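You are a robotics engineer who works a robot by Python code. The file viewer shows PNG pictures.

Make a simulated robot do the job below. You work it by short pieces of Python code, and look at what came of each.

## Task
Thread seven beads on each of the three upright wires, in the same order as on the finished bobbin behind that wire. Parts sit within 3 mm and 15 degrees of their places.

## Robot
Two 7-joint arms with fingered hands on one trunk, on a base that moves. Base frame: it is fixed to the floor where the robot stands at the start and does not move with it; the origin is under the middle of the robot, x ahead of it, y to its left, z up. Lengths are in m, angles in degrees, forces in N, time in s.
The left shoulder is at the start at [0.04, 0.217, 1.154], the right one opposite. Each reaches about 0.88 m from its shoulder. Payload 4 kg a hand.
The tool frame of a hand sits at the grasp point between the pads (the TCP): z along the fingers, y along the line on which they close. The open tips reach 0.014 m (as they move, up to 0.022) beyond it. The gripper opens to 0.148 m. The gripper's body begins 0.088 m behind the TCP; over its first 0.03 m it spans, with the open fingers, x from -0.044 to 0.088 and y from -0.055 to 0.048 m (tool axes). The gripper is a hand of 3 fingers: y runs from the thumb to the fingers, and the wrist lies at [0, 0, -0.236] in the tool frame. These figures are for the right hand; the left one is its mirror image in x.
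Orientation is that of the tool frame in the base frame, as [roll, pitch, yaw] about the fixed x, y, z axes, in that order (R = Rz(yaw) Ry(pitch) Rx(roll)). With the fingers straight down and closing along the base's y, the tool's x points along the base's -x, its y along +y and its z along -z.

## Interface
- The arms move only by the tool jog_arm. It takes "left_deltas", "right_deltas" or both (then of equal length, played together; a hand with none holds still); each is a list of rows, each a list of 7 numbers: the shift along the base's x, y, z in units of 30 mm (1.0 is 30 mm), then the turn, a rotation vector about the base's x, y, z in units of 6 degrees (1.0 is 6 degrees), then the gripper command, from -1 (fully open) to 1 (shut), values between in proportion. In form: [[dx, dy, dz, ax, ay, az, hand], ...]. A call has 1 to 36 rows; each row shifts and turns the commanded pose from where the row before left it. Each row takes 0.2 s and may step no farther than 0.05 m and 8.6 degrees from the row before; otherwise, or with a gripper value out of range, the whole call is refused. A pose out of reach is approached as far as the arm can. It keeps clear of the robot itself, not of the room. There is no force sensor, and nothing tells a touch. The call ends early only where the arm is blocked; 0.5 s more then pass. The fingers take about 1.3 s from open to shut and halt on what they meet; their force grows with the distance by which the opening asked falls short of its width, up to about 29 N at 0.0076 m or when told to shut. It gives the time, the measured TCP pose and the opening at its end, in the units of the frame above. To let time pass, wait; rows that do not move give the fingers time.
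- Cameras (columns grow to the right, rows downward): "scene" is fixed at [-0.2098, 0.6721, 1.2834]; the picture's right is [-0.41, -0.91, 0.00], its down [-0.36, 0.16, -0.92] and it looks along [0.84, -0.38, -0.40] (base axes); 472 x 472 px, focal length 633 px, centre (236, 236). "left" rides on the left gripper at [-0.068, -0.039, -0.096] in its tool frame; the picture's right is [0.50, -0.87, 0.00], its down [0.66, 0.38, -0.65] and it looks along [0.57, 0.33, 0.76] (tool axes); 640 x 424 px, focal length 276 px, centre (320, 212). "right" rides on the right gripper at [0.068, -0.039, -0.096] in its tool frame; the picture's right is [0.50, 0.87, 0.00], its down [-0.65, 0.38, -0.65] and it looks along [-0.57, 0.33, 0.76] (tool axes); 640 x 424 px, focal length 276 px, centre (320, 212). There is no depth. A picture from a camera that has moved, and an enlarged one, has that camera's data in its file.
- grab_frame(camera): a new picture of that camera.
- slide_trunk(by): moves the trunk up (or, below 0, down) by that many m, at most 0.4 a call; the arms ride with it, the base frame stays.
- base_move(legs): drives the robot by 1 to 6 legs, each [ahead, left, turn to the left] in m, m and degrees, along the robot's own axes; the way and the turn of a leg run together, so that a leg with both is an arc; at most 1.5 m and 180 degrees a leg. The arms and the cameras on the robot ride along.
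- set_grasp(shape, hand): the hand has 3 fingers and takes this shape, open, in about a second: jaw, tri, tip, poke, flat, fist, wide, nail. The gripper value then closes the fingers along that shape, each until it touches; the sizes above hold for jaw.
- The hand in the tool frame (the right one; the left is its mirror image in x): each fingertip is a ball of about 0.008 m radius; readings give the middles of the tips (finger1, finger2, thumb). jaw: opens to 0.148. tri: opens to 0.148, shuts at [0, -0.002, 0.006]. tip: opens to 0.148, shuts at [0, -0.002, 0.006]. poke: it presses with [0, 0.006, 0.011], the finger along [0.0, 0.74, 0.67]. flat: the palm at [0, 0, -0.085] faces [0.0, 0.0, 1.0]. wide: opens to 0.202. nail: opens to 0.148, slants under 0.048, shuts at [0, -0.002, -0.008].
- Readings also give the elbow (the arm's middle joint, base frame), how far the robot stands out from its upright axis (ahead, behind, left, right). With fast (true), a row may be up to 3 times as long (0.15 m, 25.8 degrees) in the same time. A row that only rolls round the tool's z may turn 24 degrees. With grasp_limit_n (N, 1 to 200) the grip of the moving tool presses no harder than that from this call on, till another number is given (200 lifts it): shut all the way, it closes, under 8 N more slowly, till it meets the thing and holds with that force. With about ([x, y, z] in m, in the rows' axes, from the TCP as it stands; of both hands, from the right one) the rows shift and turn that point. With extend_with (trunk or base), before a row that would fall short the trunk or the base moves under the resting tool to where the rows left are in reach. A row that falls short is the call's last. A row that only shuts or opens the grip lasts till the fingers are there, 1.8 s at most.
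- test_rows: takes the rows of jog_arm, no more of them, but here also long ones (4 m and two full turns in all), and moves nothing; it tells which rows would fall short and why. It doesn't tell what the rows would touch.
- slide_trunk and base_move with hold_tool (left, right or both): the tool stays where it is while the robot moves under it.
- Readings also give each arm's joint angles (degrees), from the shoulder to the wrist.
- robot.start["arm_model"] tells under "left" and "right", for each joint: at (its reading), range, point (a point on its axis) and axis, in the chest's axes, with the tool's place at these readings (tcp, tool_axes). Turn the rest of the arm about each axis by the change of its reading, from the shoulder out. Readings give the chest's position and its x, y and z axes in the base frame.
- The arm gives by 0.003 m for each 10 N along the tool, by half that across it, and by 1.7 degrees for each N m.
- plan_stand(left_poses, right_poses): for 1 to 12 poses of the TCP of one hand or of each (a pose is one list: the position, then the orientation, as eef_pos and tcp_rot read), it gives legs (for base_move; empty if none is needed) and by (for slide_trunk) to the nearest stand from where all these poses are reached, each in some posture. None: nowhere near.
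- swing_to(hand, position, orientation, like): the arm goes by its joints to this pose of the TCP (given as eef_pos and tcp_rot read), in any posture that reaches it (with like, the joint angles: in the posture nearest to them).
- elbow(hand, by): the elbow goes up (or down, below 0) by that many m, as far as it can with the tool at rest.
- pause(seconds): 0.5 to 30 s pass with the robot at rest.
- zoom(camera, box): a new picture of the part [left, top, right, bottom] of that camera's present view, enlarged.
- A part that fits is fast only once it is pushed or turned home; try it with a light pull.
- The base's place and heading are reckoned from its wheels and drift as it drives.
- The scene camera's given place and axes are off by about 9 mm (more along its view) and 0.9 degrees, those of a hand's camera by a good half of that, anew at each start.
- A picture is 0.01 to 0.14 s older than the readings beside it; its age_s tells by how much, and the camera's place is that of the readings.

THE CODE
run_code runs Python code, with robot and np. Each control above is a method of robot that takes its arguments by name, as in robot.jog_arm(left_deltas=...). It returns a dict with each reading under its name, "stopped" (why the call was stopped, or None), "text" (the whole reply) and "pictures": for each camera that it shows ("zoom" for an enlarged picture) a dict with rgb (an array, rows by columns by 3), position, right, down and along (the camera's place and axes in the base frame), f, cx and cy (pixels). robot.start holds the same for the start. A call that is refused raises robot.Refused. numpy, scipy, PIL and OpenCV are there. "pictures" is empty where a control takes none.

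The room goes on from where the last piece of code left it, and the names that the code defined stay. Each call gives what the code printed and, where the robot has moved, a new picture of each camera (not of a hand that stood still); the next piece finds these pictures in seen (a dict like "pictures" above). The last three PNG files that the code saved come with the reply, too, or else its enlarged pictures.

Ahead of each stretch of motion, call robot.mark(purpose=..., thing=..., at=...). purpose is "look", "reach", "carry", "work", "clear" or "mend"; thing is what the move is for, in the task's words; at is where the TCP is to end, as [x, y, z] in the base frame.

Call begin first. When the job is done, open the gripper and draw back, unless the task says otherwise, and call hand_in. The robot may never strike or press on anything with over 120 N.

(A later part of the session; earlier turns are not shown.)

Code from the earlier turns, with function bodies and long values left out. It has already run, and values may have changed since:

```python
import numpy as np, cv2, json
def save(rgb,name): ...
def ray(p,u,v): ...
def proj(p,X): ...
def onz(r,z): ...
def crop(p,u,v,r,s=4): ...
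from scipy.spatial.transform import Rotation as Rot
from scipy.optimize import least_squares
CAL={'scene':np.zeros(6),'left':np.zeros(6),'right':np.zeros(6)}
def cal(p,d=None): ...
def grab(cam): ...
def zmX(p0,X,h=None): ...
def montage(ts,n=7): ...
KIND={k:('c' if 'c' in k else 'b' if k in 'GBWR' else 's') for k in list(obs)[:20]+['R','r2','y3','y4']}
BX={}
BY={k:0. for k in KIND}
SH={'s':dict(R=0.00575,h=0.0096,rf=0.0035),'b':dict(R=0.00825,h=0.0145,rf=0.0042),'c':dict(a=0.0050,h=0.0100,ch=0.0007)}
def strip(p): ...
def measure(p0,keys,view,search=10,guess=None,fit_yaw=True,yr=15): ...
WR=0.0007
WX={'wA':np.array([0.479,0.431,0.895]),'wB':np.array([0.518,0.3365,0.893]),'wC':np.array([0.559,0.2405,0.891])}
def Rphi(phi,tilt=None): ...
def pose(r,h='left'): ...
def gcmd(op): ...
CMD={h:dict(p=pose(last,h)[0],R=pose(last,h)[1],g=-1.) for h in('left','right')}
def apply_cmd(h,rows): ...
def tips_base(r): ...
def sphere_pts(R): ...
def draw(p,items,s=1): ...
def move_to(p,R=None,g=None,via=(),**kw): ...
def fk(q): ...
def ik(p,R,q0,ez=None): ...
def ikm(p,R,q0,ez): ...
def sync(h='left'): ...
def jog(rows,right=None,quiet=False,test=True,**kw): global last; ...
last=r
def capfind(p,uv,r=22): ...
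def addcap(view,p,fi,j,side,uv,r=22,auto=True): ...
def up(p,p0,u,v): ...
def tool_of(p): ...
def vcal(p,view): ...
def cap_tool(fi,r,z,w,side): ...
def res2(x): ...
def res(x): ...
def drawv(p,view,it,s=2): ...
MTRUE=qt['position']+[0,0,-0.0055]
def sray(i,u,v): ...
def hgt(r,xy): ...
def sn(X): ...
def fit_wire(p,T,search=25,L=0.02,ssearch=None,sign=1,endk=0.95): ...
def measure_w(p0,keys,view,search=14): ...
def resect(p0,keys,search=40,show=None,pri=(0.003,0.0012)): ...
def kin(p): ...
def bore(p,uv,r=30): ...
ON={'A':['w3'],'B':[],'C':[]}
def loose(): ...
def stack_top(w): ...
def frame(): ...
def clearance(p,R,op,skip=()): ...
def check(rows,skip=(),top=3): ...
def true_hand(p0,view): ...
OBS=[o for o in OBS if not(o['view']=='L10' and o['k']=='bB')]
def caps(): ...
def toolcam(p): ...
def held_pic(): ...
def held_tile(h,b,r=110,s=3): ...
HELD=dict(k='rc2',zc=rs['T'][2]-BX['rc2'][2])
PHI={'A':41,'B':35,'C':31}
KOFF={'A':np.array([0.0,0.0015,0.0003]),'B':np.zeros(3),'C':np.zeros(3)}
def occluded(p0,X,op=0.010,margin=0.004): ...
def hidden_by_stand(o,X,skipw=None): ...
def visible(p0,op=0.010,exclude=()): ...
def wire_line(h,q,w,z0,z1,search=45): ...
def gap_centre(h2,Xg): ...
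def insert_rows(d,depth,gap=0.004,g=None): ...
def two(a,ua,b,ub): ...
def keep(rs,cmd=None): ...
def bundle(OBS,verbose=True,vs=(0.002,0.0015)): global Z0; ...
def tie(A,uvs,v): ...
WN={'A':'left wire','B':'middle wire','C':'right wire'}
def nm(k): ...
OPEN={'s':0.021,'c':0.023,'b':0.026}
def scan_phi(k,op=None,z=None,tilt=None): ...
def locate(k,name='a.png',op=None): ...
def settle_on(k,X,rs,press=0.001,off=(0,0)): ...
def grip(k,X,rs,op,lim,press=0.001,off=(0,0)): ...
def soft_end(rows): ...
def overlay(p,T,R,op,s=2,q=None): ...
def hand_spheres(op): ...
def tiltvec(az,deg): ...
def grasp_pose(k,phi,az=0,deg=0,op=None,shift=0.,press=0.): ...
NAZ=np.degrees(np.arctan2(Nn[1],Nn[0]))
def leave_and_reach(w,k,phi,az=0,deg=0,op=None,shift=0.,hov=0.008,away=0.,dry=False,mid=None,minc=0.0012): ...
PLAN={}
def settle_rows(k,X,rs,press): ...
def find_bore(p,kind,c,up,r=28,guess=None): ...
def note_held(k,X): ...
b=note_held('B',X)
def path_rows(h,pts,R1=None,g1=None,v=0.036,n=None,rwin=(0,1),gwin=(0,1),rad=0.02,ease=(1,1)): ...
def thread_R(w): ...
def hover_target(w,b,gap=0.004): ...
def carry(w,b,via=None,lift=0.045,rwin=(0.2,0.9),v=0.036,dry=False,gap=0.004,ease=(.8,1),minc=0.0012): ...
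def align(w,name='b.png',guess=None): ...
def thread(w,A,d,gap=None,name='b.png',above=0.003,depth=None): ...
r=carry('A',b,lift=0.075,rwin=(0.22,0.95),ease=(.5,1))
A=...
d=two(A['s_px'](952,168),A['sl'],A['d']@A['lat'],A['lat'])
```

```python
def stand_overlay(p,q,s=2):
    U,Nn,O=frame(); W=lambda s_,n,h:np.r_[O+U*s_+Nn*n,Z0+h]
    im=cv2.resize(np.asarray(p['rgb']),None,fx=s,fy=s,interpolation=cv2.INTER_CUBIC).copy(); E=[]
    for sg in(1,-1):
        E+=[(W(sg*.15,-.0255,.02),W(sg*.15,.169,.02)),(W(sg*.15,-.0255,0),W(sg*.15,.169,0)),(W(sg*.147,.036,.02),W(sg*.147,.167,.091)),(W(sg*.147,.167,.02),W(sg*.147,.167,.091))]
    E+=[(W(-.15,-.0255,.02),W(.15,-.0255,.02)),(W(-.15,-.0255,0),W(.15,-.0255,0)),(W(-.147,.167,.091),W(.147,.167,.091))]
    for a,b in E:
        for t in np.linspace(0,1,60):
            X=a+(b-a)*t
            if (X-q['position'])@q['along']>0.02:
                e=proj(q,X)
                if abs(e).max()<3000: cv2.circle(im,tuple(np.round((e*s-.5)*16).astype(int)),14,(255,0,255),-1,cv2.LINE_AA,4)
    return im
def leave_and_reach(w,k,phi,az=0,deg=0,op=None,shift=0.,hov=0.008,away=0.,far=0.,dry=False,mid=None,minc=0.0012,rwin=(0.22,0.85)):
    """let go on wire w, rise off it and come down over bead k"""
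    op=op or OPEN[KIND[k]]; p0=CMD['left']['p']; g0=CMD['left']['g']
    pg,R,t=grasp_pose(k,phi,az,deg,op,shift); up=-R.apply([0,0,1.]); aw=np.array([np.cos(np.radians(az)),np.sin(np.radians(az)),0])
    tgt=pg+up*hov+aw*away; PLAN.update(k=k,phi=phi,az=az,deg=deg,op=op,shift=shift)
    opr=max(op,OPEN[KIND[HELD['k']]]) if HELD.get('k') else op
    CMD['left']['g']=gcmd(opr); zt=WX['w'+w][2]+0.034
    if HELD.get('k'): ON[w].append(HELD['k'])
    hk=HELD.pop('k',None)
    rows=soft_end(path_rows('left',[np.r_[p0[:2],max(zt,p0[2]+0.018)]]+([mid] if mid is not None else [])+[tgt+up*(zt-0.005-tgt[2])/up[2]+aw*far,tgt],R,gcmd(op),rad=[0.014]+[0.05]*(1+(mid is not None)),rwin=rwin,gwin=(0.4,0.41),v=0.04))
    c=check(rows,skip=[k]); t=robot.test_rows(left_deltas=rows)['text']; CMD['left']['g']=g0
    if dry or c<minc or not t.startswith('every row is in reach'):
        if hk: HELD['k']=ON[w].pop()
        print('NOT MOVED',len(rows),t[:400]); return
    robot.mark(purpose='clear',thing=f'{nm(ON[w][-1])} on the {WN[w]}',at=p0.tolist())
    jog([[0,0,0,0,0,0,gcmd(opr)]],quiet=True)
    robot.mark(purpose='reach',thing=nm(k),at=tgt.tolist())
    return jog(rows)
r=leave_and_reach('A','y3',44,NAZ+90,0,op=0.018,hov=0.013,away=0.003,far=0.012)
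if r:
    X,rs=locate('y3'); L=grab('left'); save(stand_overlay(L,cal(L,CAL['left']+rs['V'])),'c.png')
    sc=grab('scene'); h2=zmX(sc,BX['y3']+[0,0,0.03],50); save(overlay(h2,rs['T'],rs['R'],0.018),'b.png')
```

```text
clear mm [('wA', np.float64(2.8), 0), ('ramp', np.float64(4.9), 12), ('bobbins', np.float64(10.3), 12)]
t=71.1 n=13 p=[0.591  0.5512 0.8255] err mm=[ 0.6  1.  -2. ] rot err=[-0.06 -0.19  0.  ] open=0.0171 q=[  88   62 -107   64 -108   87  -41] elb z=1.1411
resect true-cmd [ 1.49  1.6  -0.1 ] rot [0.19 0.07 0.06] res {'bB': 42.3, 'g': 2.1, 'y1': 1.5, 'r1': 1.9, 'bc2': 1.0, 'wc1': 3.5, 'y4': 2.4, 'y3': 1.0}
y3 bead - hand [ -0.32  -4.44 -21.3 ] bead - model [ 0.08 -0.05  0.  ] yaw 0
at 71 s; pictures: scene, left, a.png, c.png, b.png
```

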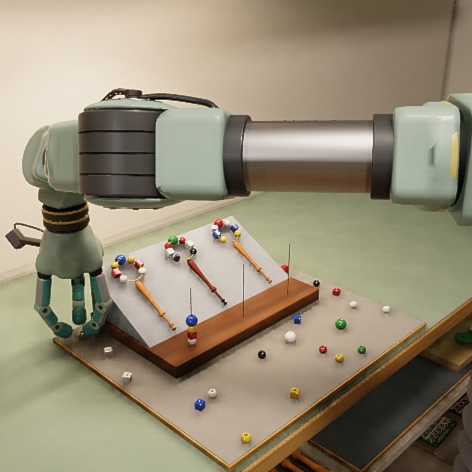

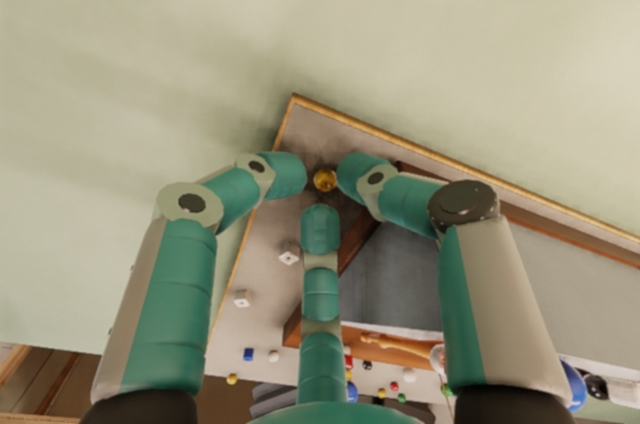

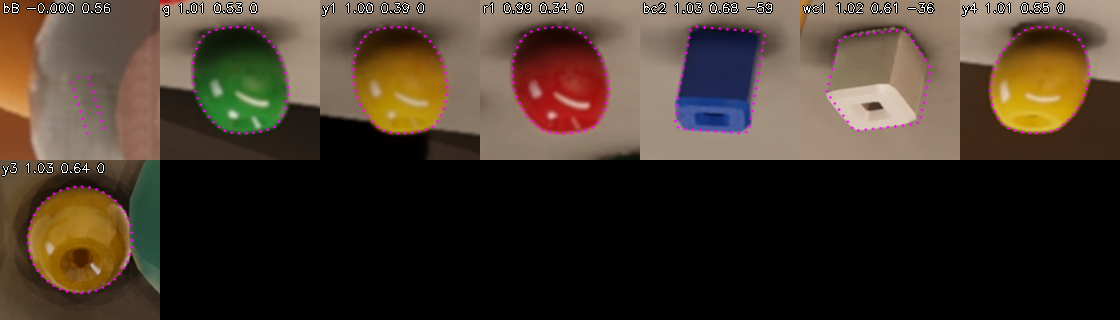

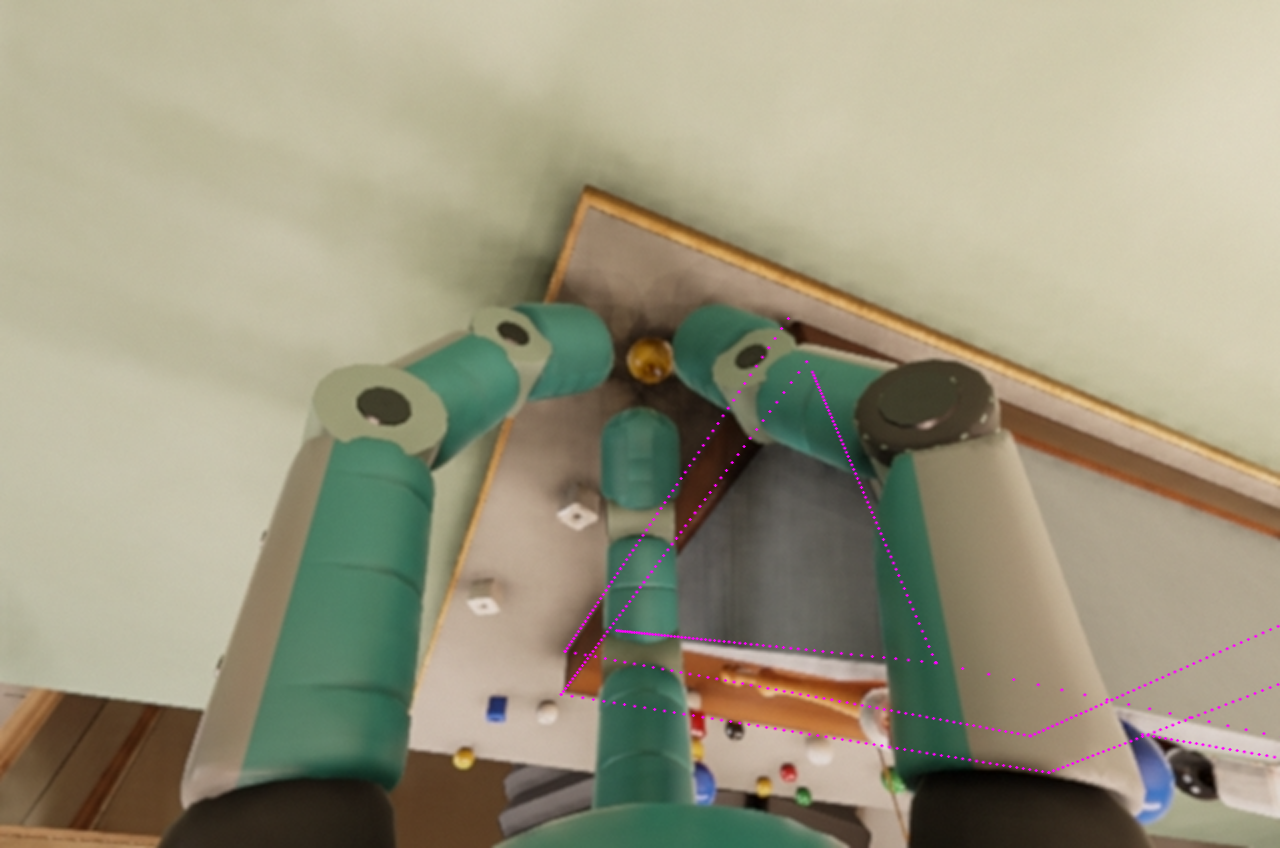

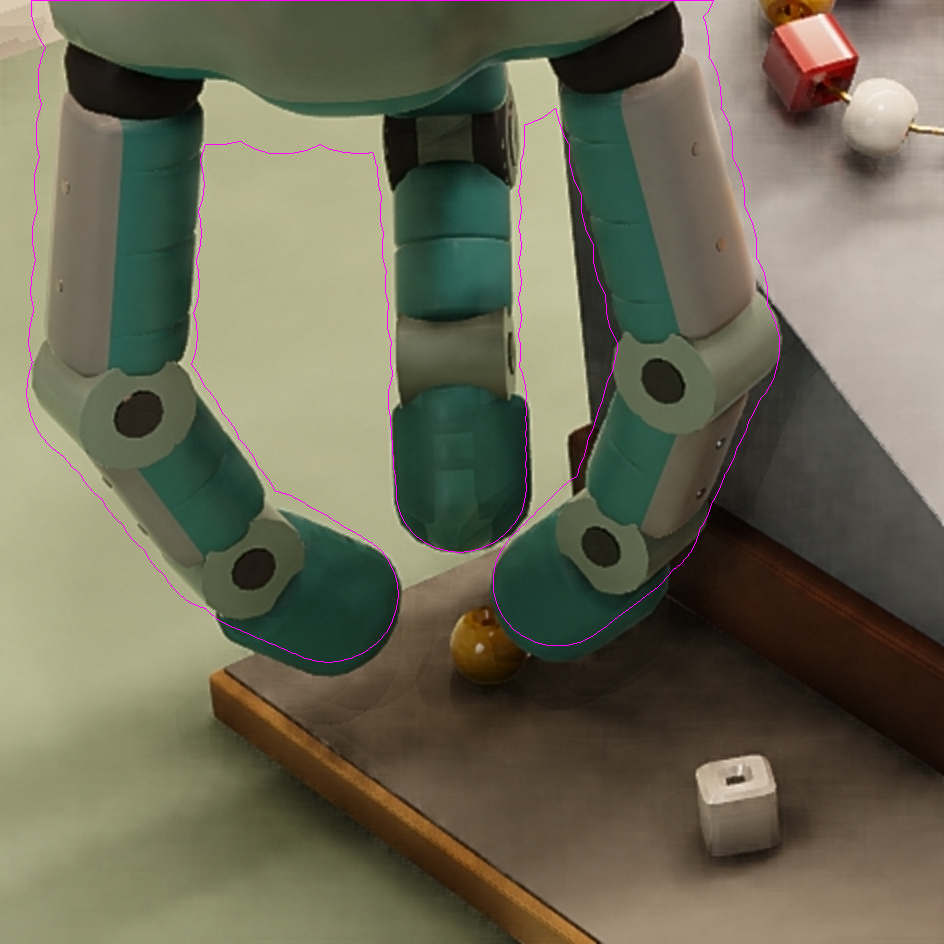

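```python
def resect(p0,keys,search=40,show=None,pri=(0.003,0.0012)):
    V=np.zeros(6); old=CAL['left'].copy()
    t,R=tool_of(p0); Rc=np.stack([p0['right'],p0['down'],p0['along']],1); V[:3]=Rc.T@(CMD['left']['p']-t); V0=V.copy()
    try:
        CAL['left']=old+V
        o1,t1=measure_w(p0,[k for k in keys if k not in KIND],'x',search=search)
        o2,t2=measure(p0,[k for k in keys if k in KIND],'x',search=search,yr=7.5)
    finally: CAL['left']=old
    out=o1+o2; allobs=list(out); dropped=[]
    def res(V):
        r=[(proj(cal(o['p'],old+V),BX[o['k']] if o['k'] in KIND else WX[o['k']])-o['uv'])/(1.0 if o['k'] in KIND else 0.6) for o in out]
        return np.r_[np.concatenate(r) if r else [],(V[:3]-V0[:3])/pri[0],V[3:]/pri[1]]
    while True:
        o=least_squares(res,V0,loss='soft_l1',f_scale=1.5,x_scale=1e-3); V=o.x
        e=np.hypot(*o.fun[:2*len(out)].reshape(-1,2).T)
        if len(out)>2 and e.max()>5: dropped.append(out.pop(e.argmax())['k'])
        else: break
    q=cal(p0,old+V); R=tool_of(cal(p0,V))[1]; T=q['position']-R.apply(MTRUE)
    print('resect true-cmd',((T-CMD['left']['p'])*1e3).round(2),'rot',np.degrees(V[3:]).round(2),'res',{ob['k']:round(float(x),1) for ob,x in zip(out,e)},'dropped' if dropped else '',dropped or '')
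    if show: save(montage(t1+t2,7),show)
    return dict(V=V,T=T,R=R,obs=out,all=allobs,tiles=t1+t2)
def locate(k,name='a.png',op=None):
    L=grab('left'); ks=visible(L,op or PLAN['op'],exclude=[k]); rs=resect(L,ks+[k],search=45)
    o=[o for o in rs['all'] if o['k']==k][0]; X=onz(ray(cal(o['p'],CAL['left']+rs['V']),*o['uv']),BX[k][2])
    print(k,'bead - hand',((X-rs['T'])*1e3).round(2),'bead - model',((X-BX[k])*1e3).round(2),'yaw',round(o['yaw']))
    save(montage(rs['tiles'],7),name); return X,rs
CLOSE={'s':0.0065,'c':0.006,'b':0.011}
def grip(k,X,rs,lim=3,press=0.0012,op=None):
    rows=settle_rows(k,X,rs,press)
    robot.mark(purpose='reach',thing=nm(k),at=(CMD['left']['p']+np.sum(rows,0)[:3]*0.03).tolist())
    jog(rows+[[0,0,0,0,0,0,rows[-1][6]],[0,0,0,0,0,0,gcmd(op or CLOSE[KIND[k]])]],grasp_limit_n=lim); print(last['left_fingertips'])
    return note_held(k,X)
X,rs=locate('y3'); keep(rs)
b=grip('y3',X,rs)
```

```text
resect true-cmd [ 0.89  1.06 -1.42] rot [ 0.   -0.03 -0.02] res {'g': 0.5, 'y1': 0.2, 'r1': 0.3, 'bc2': 0.1, 'wc1': 2.2, 'y4': 1.5, 'y3': 0.6}  
y3 bead - hand [  0.22  -3.79 -19.98] bead - model [0.01 0.06 0.  ] yaw 0
settle [  0.2  -3.8 -12.8]
t=73.0 n=6 p=[0.5912 0.5485 0.8136] err mm=[ 0.6  2.1 -1.1] rot err=[-0.06 -0.19  0.  ] open=0.009 q=[  87   61 -106   63 -107   85  -40] elb z=1.1338
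[[-0.0096, 0.0051, 0.0053], [0.0101, 0.0059, 0.0052], [-0.0002, -0.0104, 0.0045]]
resect true-cmd [ 1.44  1.36 -0.79] rot [-0.04 -0.12  0.08] res {'y1': 0.7, 'r1': 0.7, 'bc2': 0.2, 'wc1': 3.8, 'wc2': 2.3, 'y4': 1.3}  
centre in tool [0.43 0.46 7.83] bore [-0.14 -1.1   4.13] [333.9 262.8] expected [320.6 275.5] 0.28
at 73 s; pictures: scene, left, a.png, b.png
```

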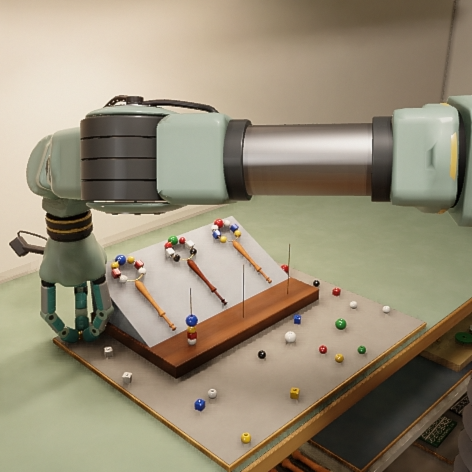

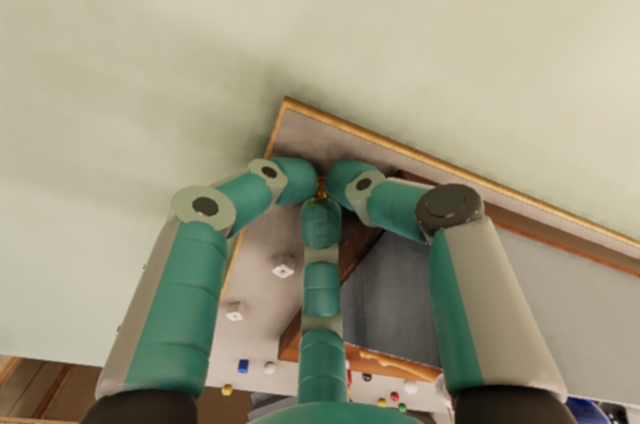

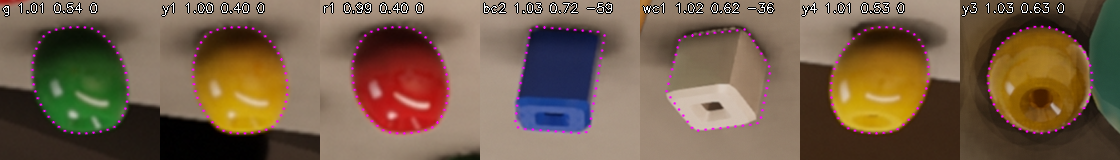

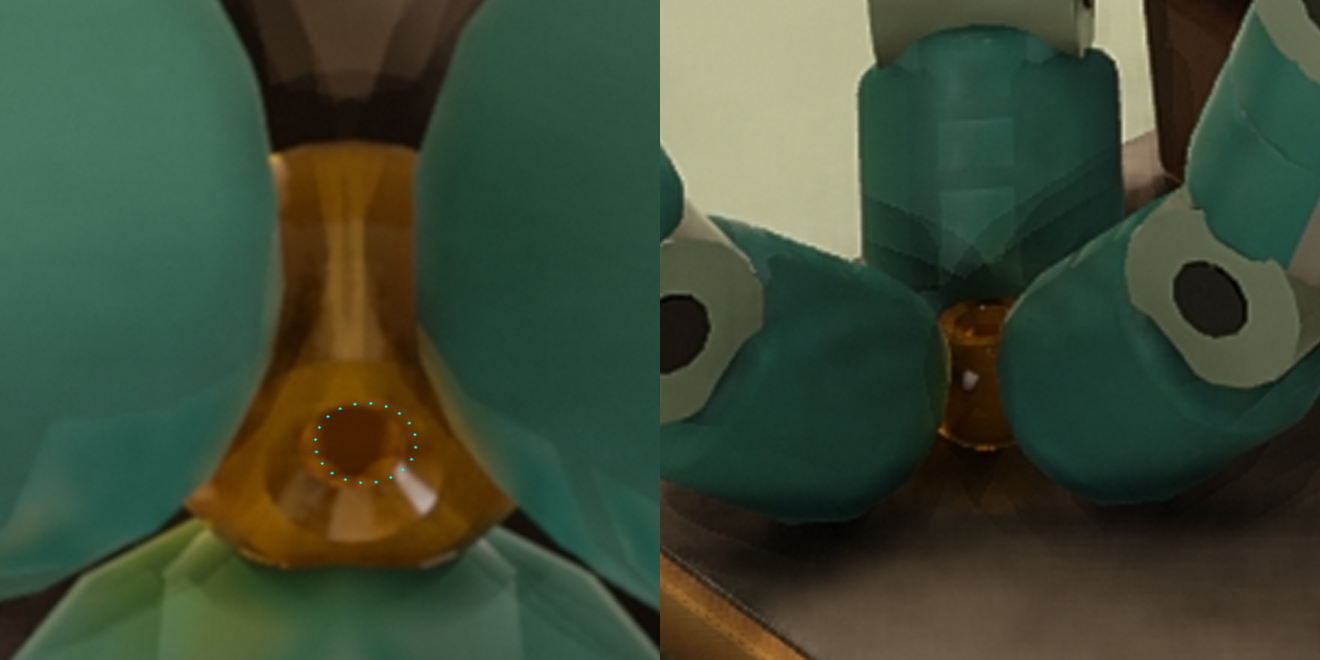

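```python
b['X']=b['X']+np.array([-0.15,0.26,0])*1e-3
p0=CMD['left']['p']; U,Nn,O=frame()
r=carry('A',b,via=[p0+np.r_[U*0.008,0.05],p0+np.r_[U*0.0-Nn*0.05,0.125]],ease=(.8,1))
if r: A=align('A')
```

```text
clear mm [('ramp', np.float64(1.4), 0), ('bobbins', np.float64(2.8), 0), ('base', np.float64(6.6), 0)]
t=75.9 n=12 p=[0.4814 0.4213 0.9238] err mm=[-1.9  2.1  0.8] rot err=[ 0.19 -0.07 -0.  ] open=0.0076 q=[ 104   75 -106  113 -121  104  -15] elb z=1.1754
[[-0.0095, 0.0051, 0.0054], [0.0101, 0.0059, 0.0052], [-0.0002, -0.0104, 0.0045]]
resect true-cmd [-1.55  1.13  1.11] rot [-0.03 -0.03 -0.01] res {'wC': 0.6, 'bB': 0.3, 'bC': 0.4, 'g': 0.1, 'y1': 0.1, 'r1': 0.6, 'wc1': 0.4}  
bore uv [331.9 256. ] (at grasp [333.9 262.8]) score 0.54; wire line off -0.06 (0.69); hand-cam lat -1.59 rad -0.31; along scene-right: hand -0.45 slit -0.05 (width 19.1px, wire 0.16); bottom over tip 4.3
at 76 s; pictures: scene, left, b.png
```

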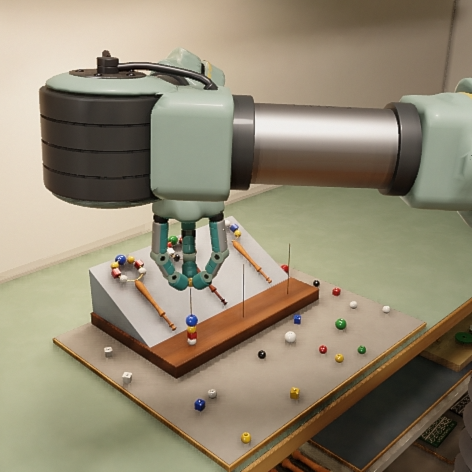

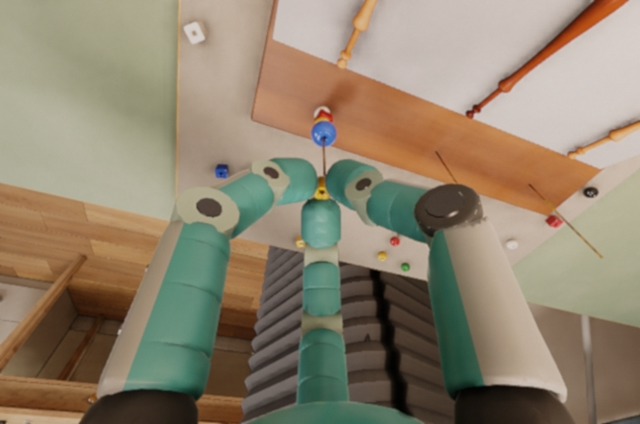

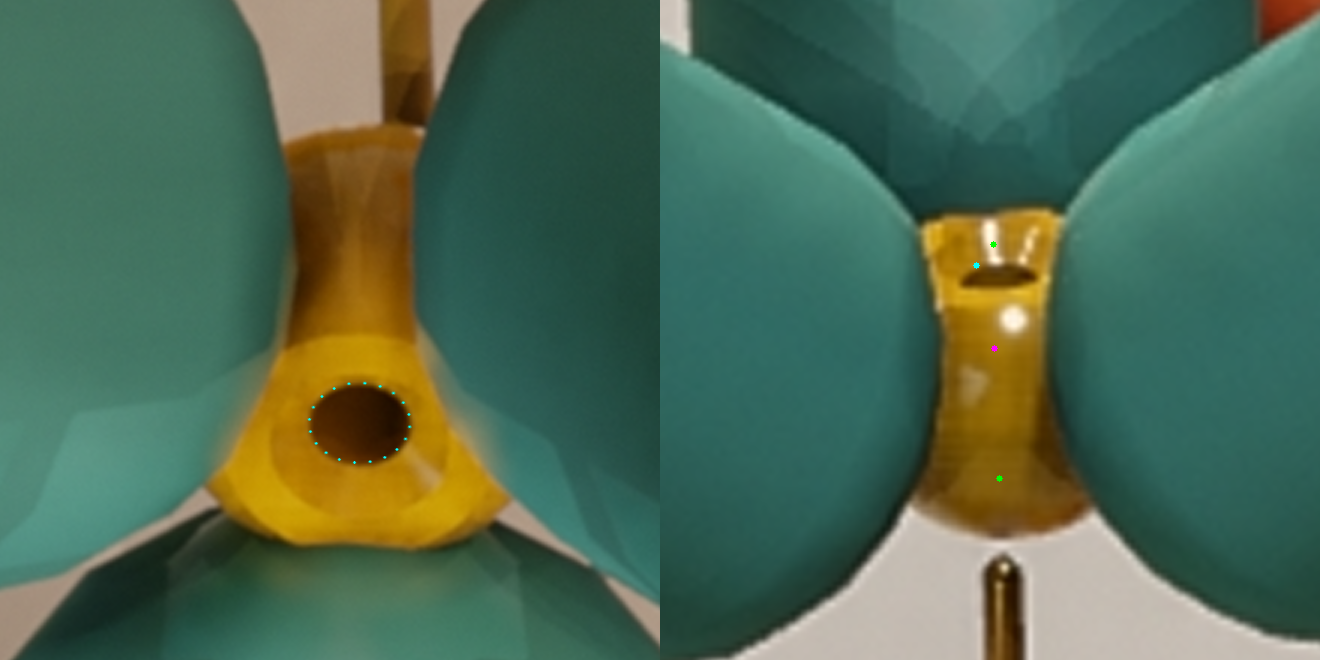

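```python
def creep(A):
    dv=HELD['b0']['uv'][1]-A['b']['uv'][1]; A['zb']-=dv*0.000135; return dv*0.135
keep(A['rs']); print(creep(A))
thread('A',A,two(0.00005,A['sl'],A['d']@A['lat'],A['lat']))
```

```text
0.9112500000000001
clear mm [('bobbins', np.float64(39.3), 7), ('base', np.float64(44.5), 7), ('ramp', np.float64(50.2), 7)]
shift [ 1.72 -0.56] depth 42.9
t=78.0 n=8 p=[0.4842 0.4186 0.8809] err mm=[-0.8  0.   0.8] rot err=[0.22 0.03 0.  ] open=0.0078 q=[  97   75 -106  112 -122   97  -11] elb z=1.1664
[[-0.0089, 0.0055, 0.0047], [0.0101, 0.0047, 0.0057], [-0.0003, -0.0109, 0.0058]]
at 78 s; pictures: scene, left, b.png
```

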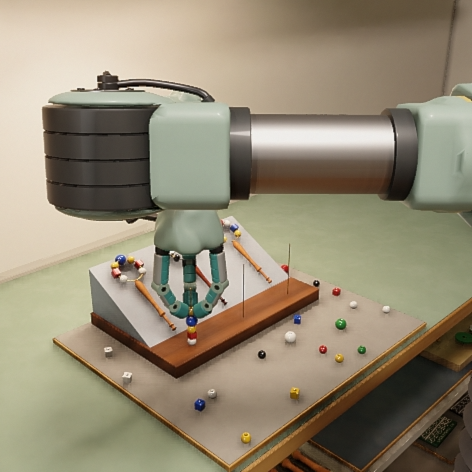

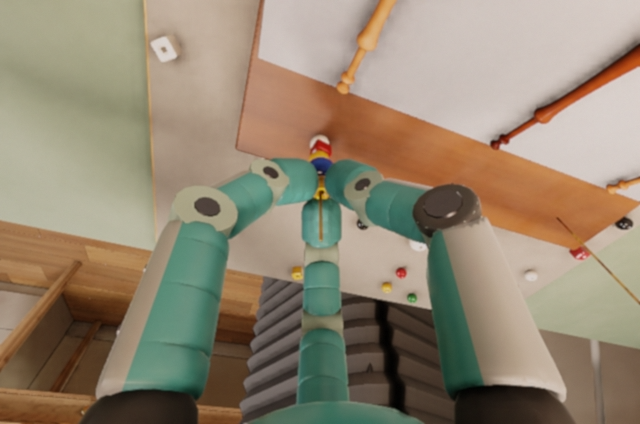

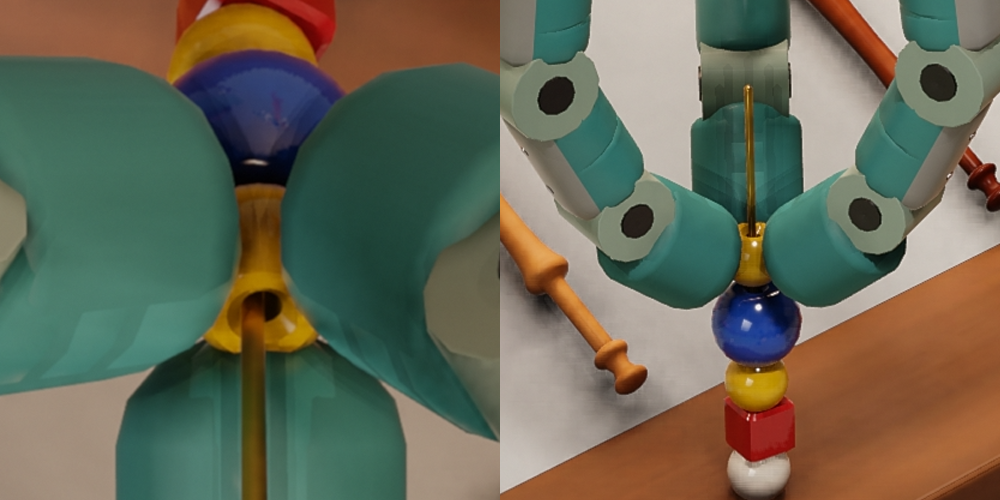

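```python
r=leave_and_reach('A','rc1',61,op=0.022,hov=0.009)
if r: X,rs=locate('rc1')
```

```text
clear mm [('wA', np.float64(2.3), 0), ('base', np.float64(5.2), 16), ('k1', np.float64(10.6), 16)]
t=83.7 n=17 p=[0.5561 0.1454 0.823 ] err mm=[ 0.6  1.4 -0.5] rot err=[ 0.  -0.1  0.2] open=0.0211 q=[  84   34  -99  104 -127   95   44] elb z=1.1173
resect true-cmd [0.43 0.23 0.25] rot [ 0.03 -0.02 -0.01] res {'w1': 1.1, 'G': 0.4, 'g': 0.5, 'k1': 0.3, 'rc1': 0.9}  
rc1 bead - hand [ -0.5   -0.2  -17.45] bead - model [-0.07  0.02  0.  ] yaw 25
at 84 s; pictures: scene, left, a.png
```

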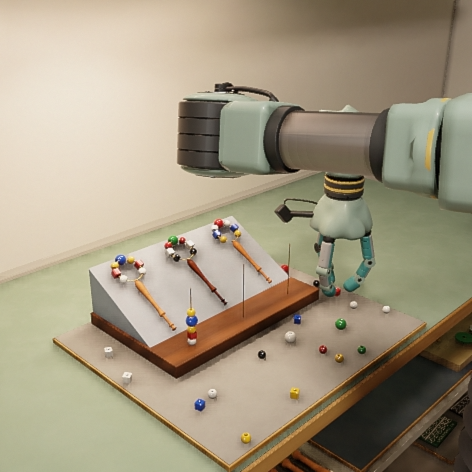

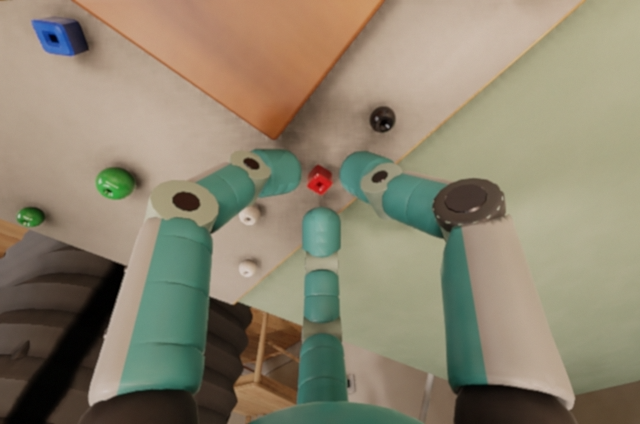

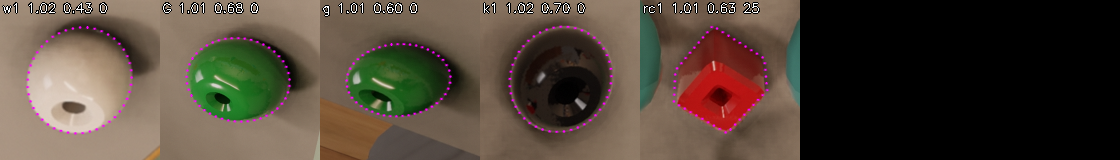

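```python
keep(rs); b=grip('rc1',X,rs,press=0.0006)
```

```text
settle [-0.5 -0.2 -9.8]
t=85.4 n=5 p=[0.5559 0.143  0.8141] err mm=[ 0.9 -0.8  0.5] rot err=[ 0.  -0.1  0.2] open=0.0098 q=[  83   34  -99  104 -127   94   45] elb z=1.1114
[[-0.0095, 0.0053, 0.0055], [0.0107, 0.0072, 0.0059], [-0.0001, -0.0129, 0.0066]]
resect true-cmd [-0.51 -0.44  0.99] rot [ 0.04 -0.03  0.08] res {'w1': 0.8, 'G': 0.3, 'k1': 0.6}  
centre in tool [-0.66 -0.95  8.34] bore [-0.14 -0.79  4.44] [330.5 262. ] expected [329.  256.8] 0.44
at 85 s; pictures: scene, left, b.png
```

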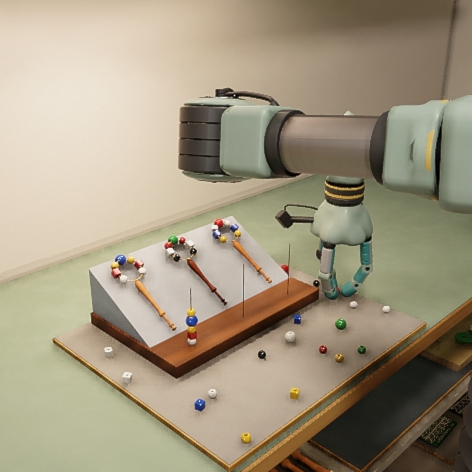

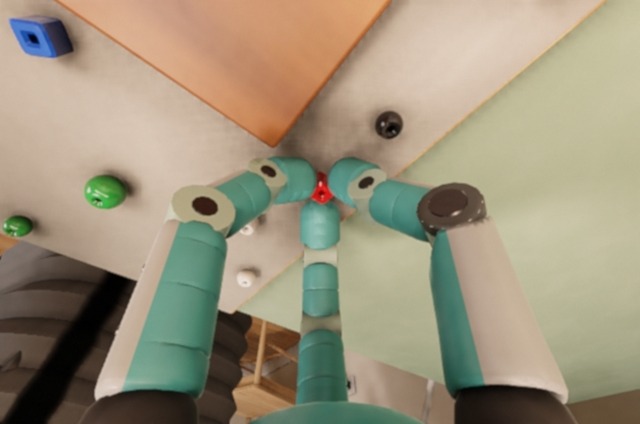

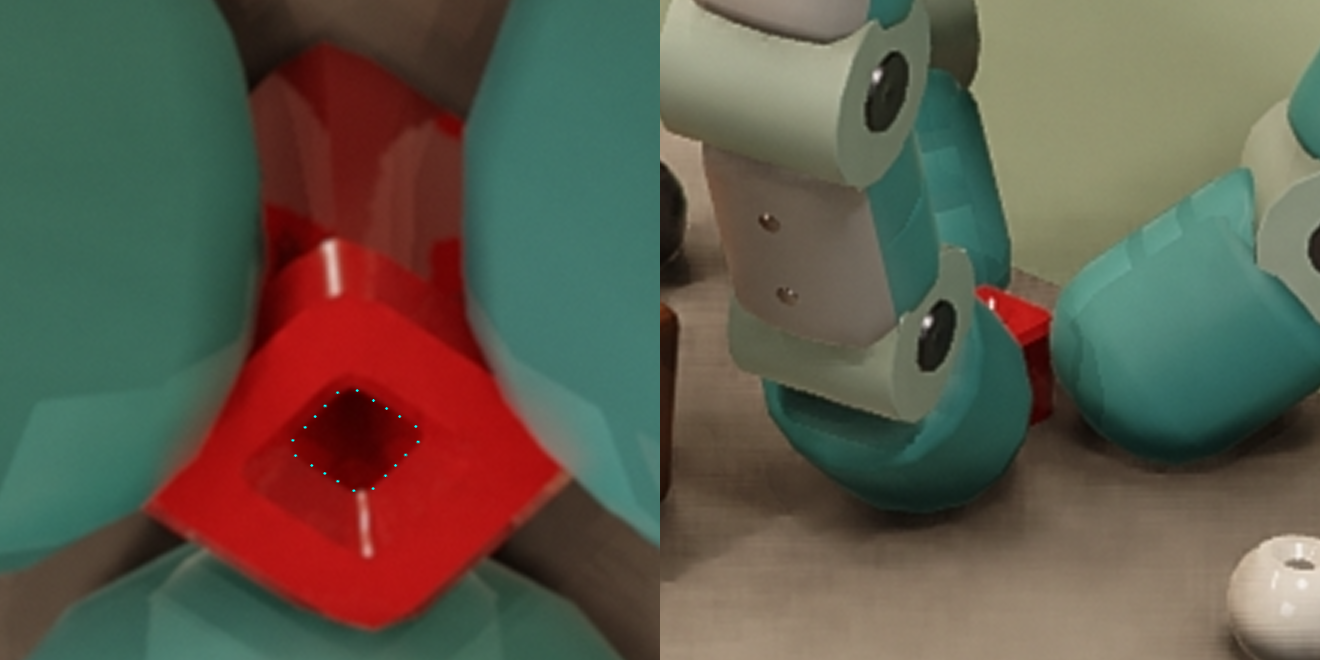

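```python
p0=CMD['left']['p']
r=carry('A',b,via=[p0+np.r_[-Nn*0.008,0.13]],v=0.042,rwin=(0.3,0.9))
if r: A=align('A')
```

```text
clear mm [('base', np.float64(5.6), 0), ('wA', np.float64(7.5), 15), ('k1', np.float64(12.4), 0)]
t=89.6 n=16 p=[0.4824 0.4223 0.924 ] err mm=[-1.   3.   0.3] rot err=[0.25 0.12 0.2 ] open=0.0086 q=[ 103   76 -105  113 -121  104  -15] elb z=1.1791
[[-0.0098, 0.0062, 0.0064], [0.0107, 0.0072, 0.0059], [0.0, -0.0122, 0.0058]]
resect true-cmd [-0.83  3.05  0.64] rot [-0.04 -0.07  0.07] res {'wC': 0.4, 'bB': 0.0, 'bC': 1.0, 'g': 0.2, 'y1': 0.2, 'r1': 0.6, 'wc1': 0.5}  
bore uv [328.  258.5] (at grasp [330.5 262. ]) score 0.53; wire line off -0.07 (0.59); hand-cam lat -2.81 rad 1.26; along scene-right: hand -2.38 slit -2.22 (width 29.6px, wire 0.16); bottom over tip 3.8
at 90 s; pictures: scene, left, b.png
```

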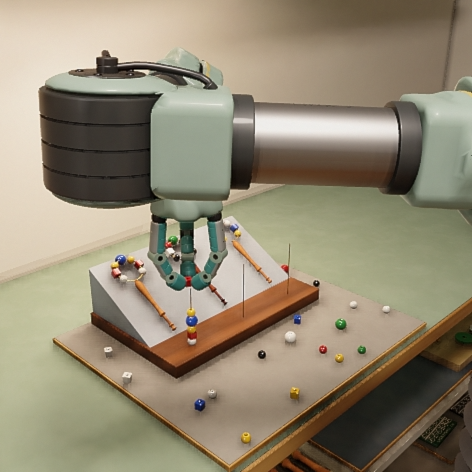

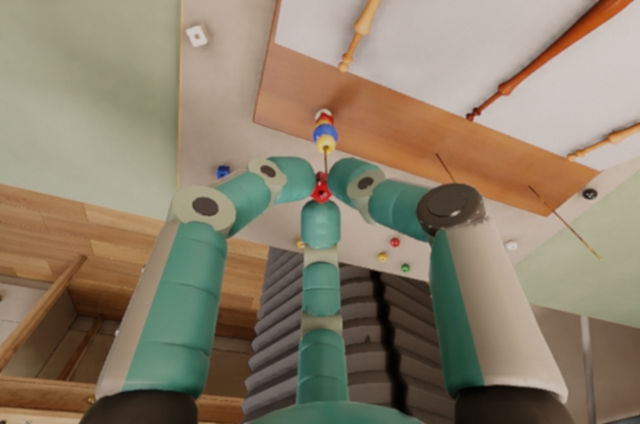

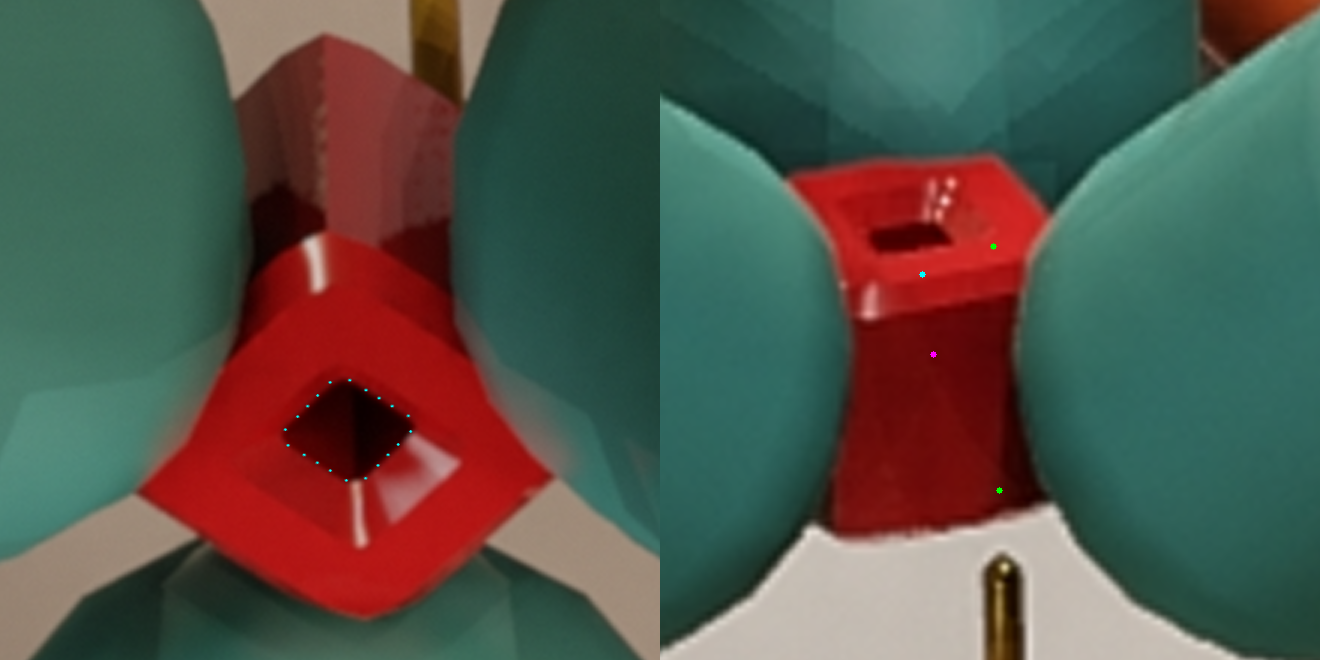

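```python
v=keep(A['rs']); tie(A,((912-660)/6+181,240/6+181),v)
d=two(A['s_px'](913,238),A['sl'],A['d']@A['lat'],A['lat']); print(d)
def nudge(w,d,dz=-0.001):
    dd=np.r_[-np.asarray(d),dz]; g=CMD['left']['g']
    robot.mark(purpose='carry',thing=f"{nm(HELD['k'])} onto the {WN[w]}",at=(CMD['left']['p']+dd).tolist())
    jog([[*map(float,dd*f/0.03),0,0,0,g] for f in(.7,.3)])
nudge('A',d-np.array([-0.0002,0.0009]))
A=align('A')
```

```text
[-0.00067025  0.00326258]
t=90.3 n=2 p=[0.4851 0.4183 0.922 ] err mm=[ 1.3  1.4 -0.7] rot err=[0.25 0.12 0.2 ] open=0.0086 q=[ 103   75 -105  113 -121  104  -14] elb z=1.1781
resect true-cmd [-0.45  1.94 -0.2 ] rot [-0.08 -0.03 -0.02] res {'wC': 0.6, 'bB': 0.1, 'bC': 0.4, 'g': 0.2, 'y1': 0.3, 'r1': 0.7, 'wc1': 0.2}  
bore uv [328.  258.5] (at grasp [330.5 262. ]) score 0.53; wire line off -0.05 (0.44); hand-cam lat 0.28 rad -0.54; along scene-right: hand 0.60 slit 0.74 (width 29.6px, wire 0.16); bottom over tip 2.0
at 90 s; pictures: scene, left, b.png
```

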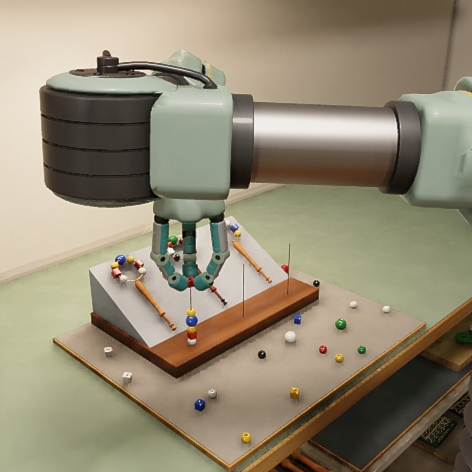

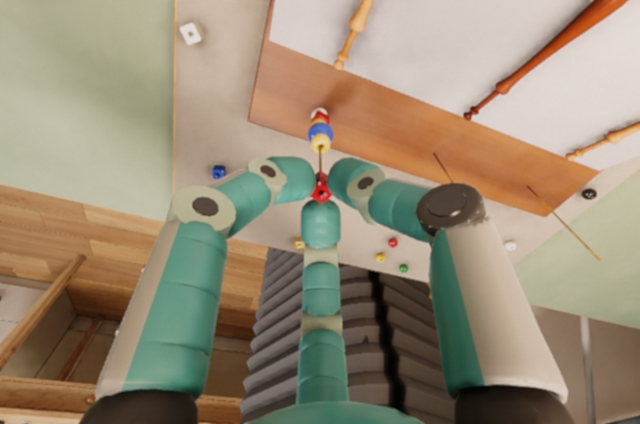

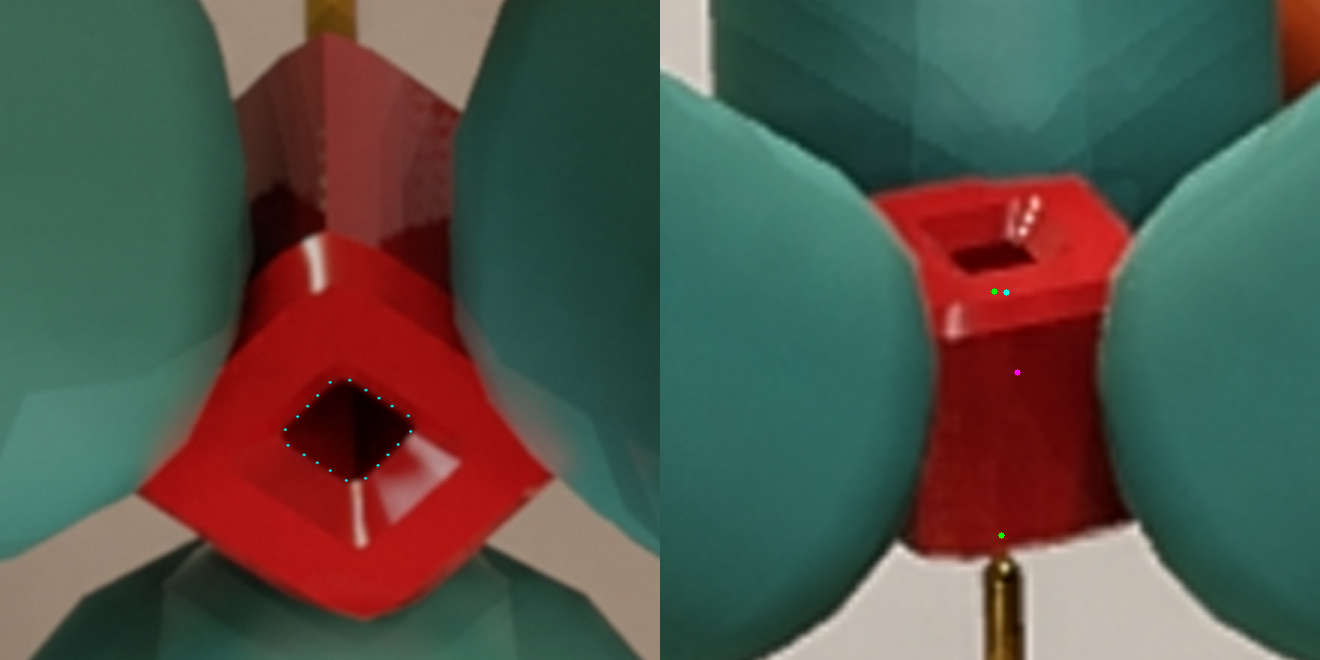

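```python
d=two(A['s_px'](995,260),A['sl'],A['d']@A['lat'],A['lat'])-np.array([0,0.0004])
thread('A',A,d)
```

```text
clear mm [('bobbins', np.float64(49.1), 7), ('base', np.float64(55.2), 7), ('ramp', np.float64(60.4), 7)]
shift [-0.25  0.56] depth 31.9
t=92.4 n=8 p=[0.4832 0.4182 0.8897] err mm=[-0.4  0.7 -1.1] rot err=[0.29 0.22 0.2 ] open=0.0086 q=[  98   75 -105  112 -122   98  -11] elb z=1.1668
[[-0.0109, 0.0064, 0.0061], [0.0107, 0.0072, 0.0059], [0.0002, -0.0117, 0.0047]]
at 92 s; pictures: scene, left, b.png
```

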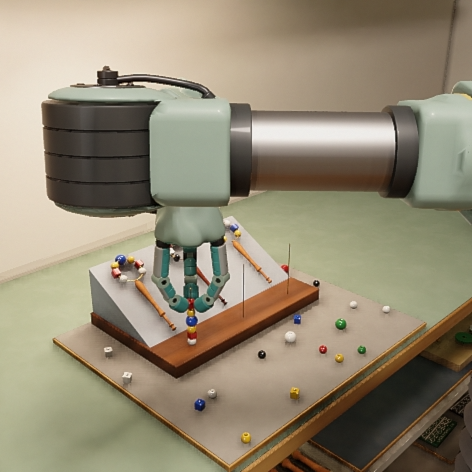

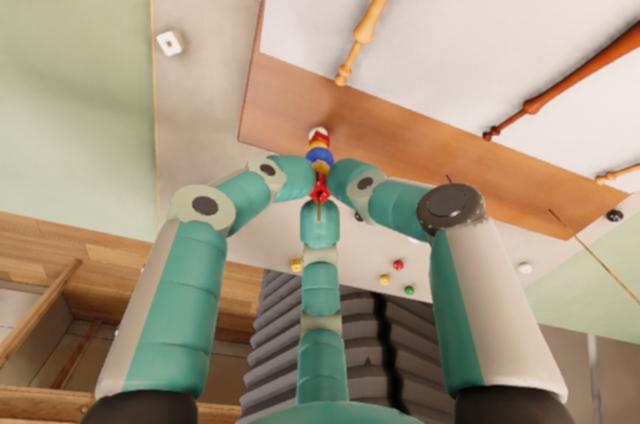

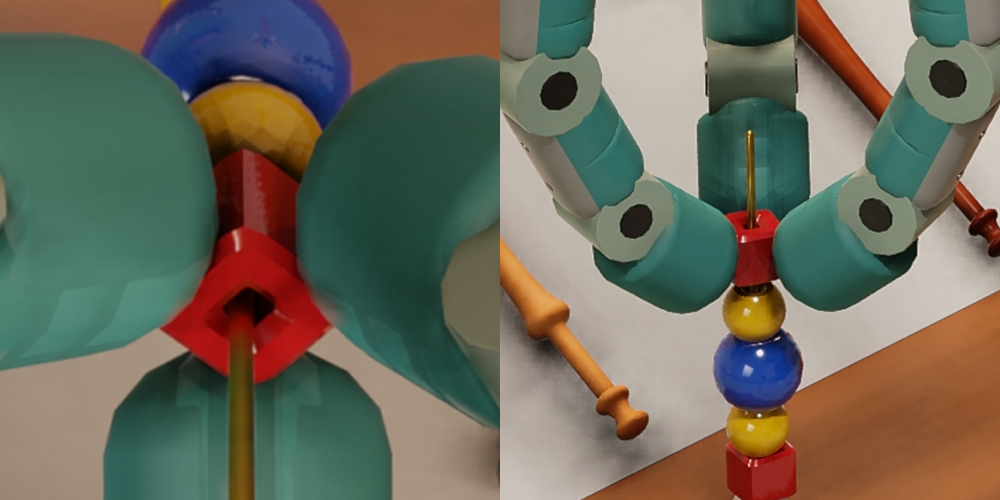

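```python
def scan(k,op=None,az=0,deg=0,lo=-60,hi=150,st=6):
    op=op or OPEN[KIND[k]]; out=[]
    ON['A'].append(HELD['k']) if False else None
    for ph in range(lo,hi,st):
        p,R,t=grasp_pose(k,ph,az,deg,op); c=clearance(p,R,op,[k]); a=min(c,key=c.get); out.append(f'{ph}:{a} {c[a]*1e3:.0f}')
    print(k,' | '.join(out))
scan('w4',0.019); scan('y4',0.02); scan('y1',0.02)
```

```text
w4 -60:bc2 -10 | -54:bc2 -10 | -48:bc2 -10 | -42:bc2 -8 | -36:bc2 -6 | -30:bc2 -5 | -24:bc2 -3 | -18:bc2 -1 | -12:wA -2 | -6:wA -5 | 0:wA -3 | 6:wA 2 | 12:bc2 3 | 18:bc2 1 | 24:bc2 -1 | 30:bc2 -3 | 36:bc2 -5 | 42:bc2 -6 | 48:bc2 -8 | 54:bc2 -10 | 60:bc2 -10 | 66:bc2 -10 | 72:bc2 -10 | 78:bc2 -8 | 84:bc2 -6 | 90:bc2 -5 | 96:bc2 -3 | 102:bc2 -1 | 108:bc2 1 | 114:bc2 3 | 120:bc2 5 | 126:bc2 5 | 132:bc2 3 | 138:bc2 1 | 144:bc2 -1
y4 -60:bc2 33 | -54:bc2 32 | -48:bc2 31 | -42:bc2 30 | -36:bc2 30 | -30:bc2 31 | -24:bc2 32 | -18:bc2 34 | -12:bc2 37 | -6:bc2 39 | 0:bc2 42 | 6:bc2 45 | 12:bc2 48 | 18:bc2 51 | 24:bc2 51 | 30:bc2 49 | 36:bc2 46 | 42:bc2 44 | 48:bc2 42 | 54:bc2 40 | 60:bc2 38 | 66:bc2 36 | 72:bc2 35 | 78:bc2 35 | 84:bc2 35 | 90:bc2 35 | 96:bc2 37 | 102:bc2 38 | 108:bc2 40 | 114:bc2 43 | 120:bc2 45 | 126:bc2 47 | 132:bc2 50 | 138:bc2 52 | 144:bc2 50
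y1 -60:r1 -4 | -54:r1 -6 | -48:r1 -7 | -42:r1 -7 | -36:r1 -7 | -30:r1 -6 | -24:r1 -4 | -18:r1 -2 | -12:r1 -0 | -6:r1 2 | 0:r1 4 | 6:r1 6 | 12:r1 8 | 18:r1 10 | 24:r1 8 | 30:r1 6 | 36:r1 4 | 42:r1 2 | 48:r1 -0 | 54:r1 -2 | 60:r1 -4 | 66:r1 -5 | 72:r1 -6 | 78:r1 -7 | 84:r1 -6 | 90:r1 -5 | 96:r1 -4 | 102:r1 -2 | 108:r1 -0 | 114:r1 2 | 120:r1 4 | 126:r1 6 | 132:r1 8 | 138:r1 10 | 144:r1 8
at 92 s; pictures: none, as the robot has not moved
```

```python
r=leave_and_reach('A','w4',9,op=0.0185,hov=0.012)
if r: X,rs=locate('w4')
sc=grab('scene'); h2=zmX(sc,WX['bA']+[0,0,0.04],45); save(h2['rgb'],'b.png')
```

```text
clear mm [('wA', np.float64(2.4), 0), ('bc2', np.float64(9.1), 9), ('base', np.float64(31.4), 9)]
t=96.1 n=10 p=[0.3906 0.4301 0.8287] err mm=[-1.2  2.7  2.2] rot err=[0.16 0.13 0.1 ] open=0.0184 q=[  91   86 -111  126 -128   88  -35] elb z=1.1517
resect true-cmd [-0.07  1.69  1.48] rot [ 0.   -0.    0.02] res {'k2': 0.2, 'w4': 0.2}  
w4 bead - hand [  0.06  -1.7  -21.88] bead - model [-0.02 -0.01  0.  ] yaw 0
at 96 s; pictures: scene, left, a.png, b.png
```

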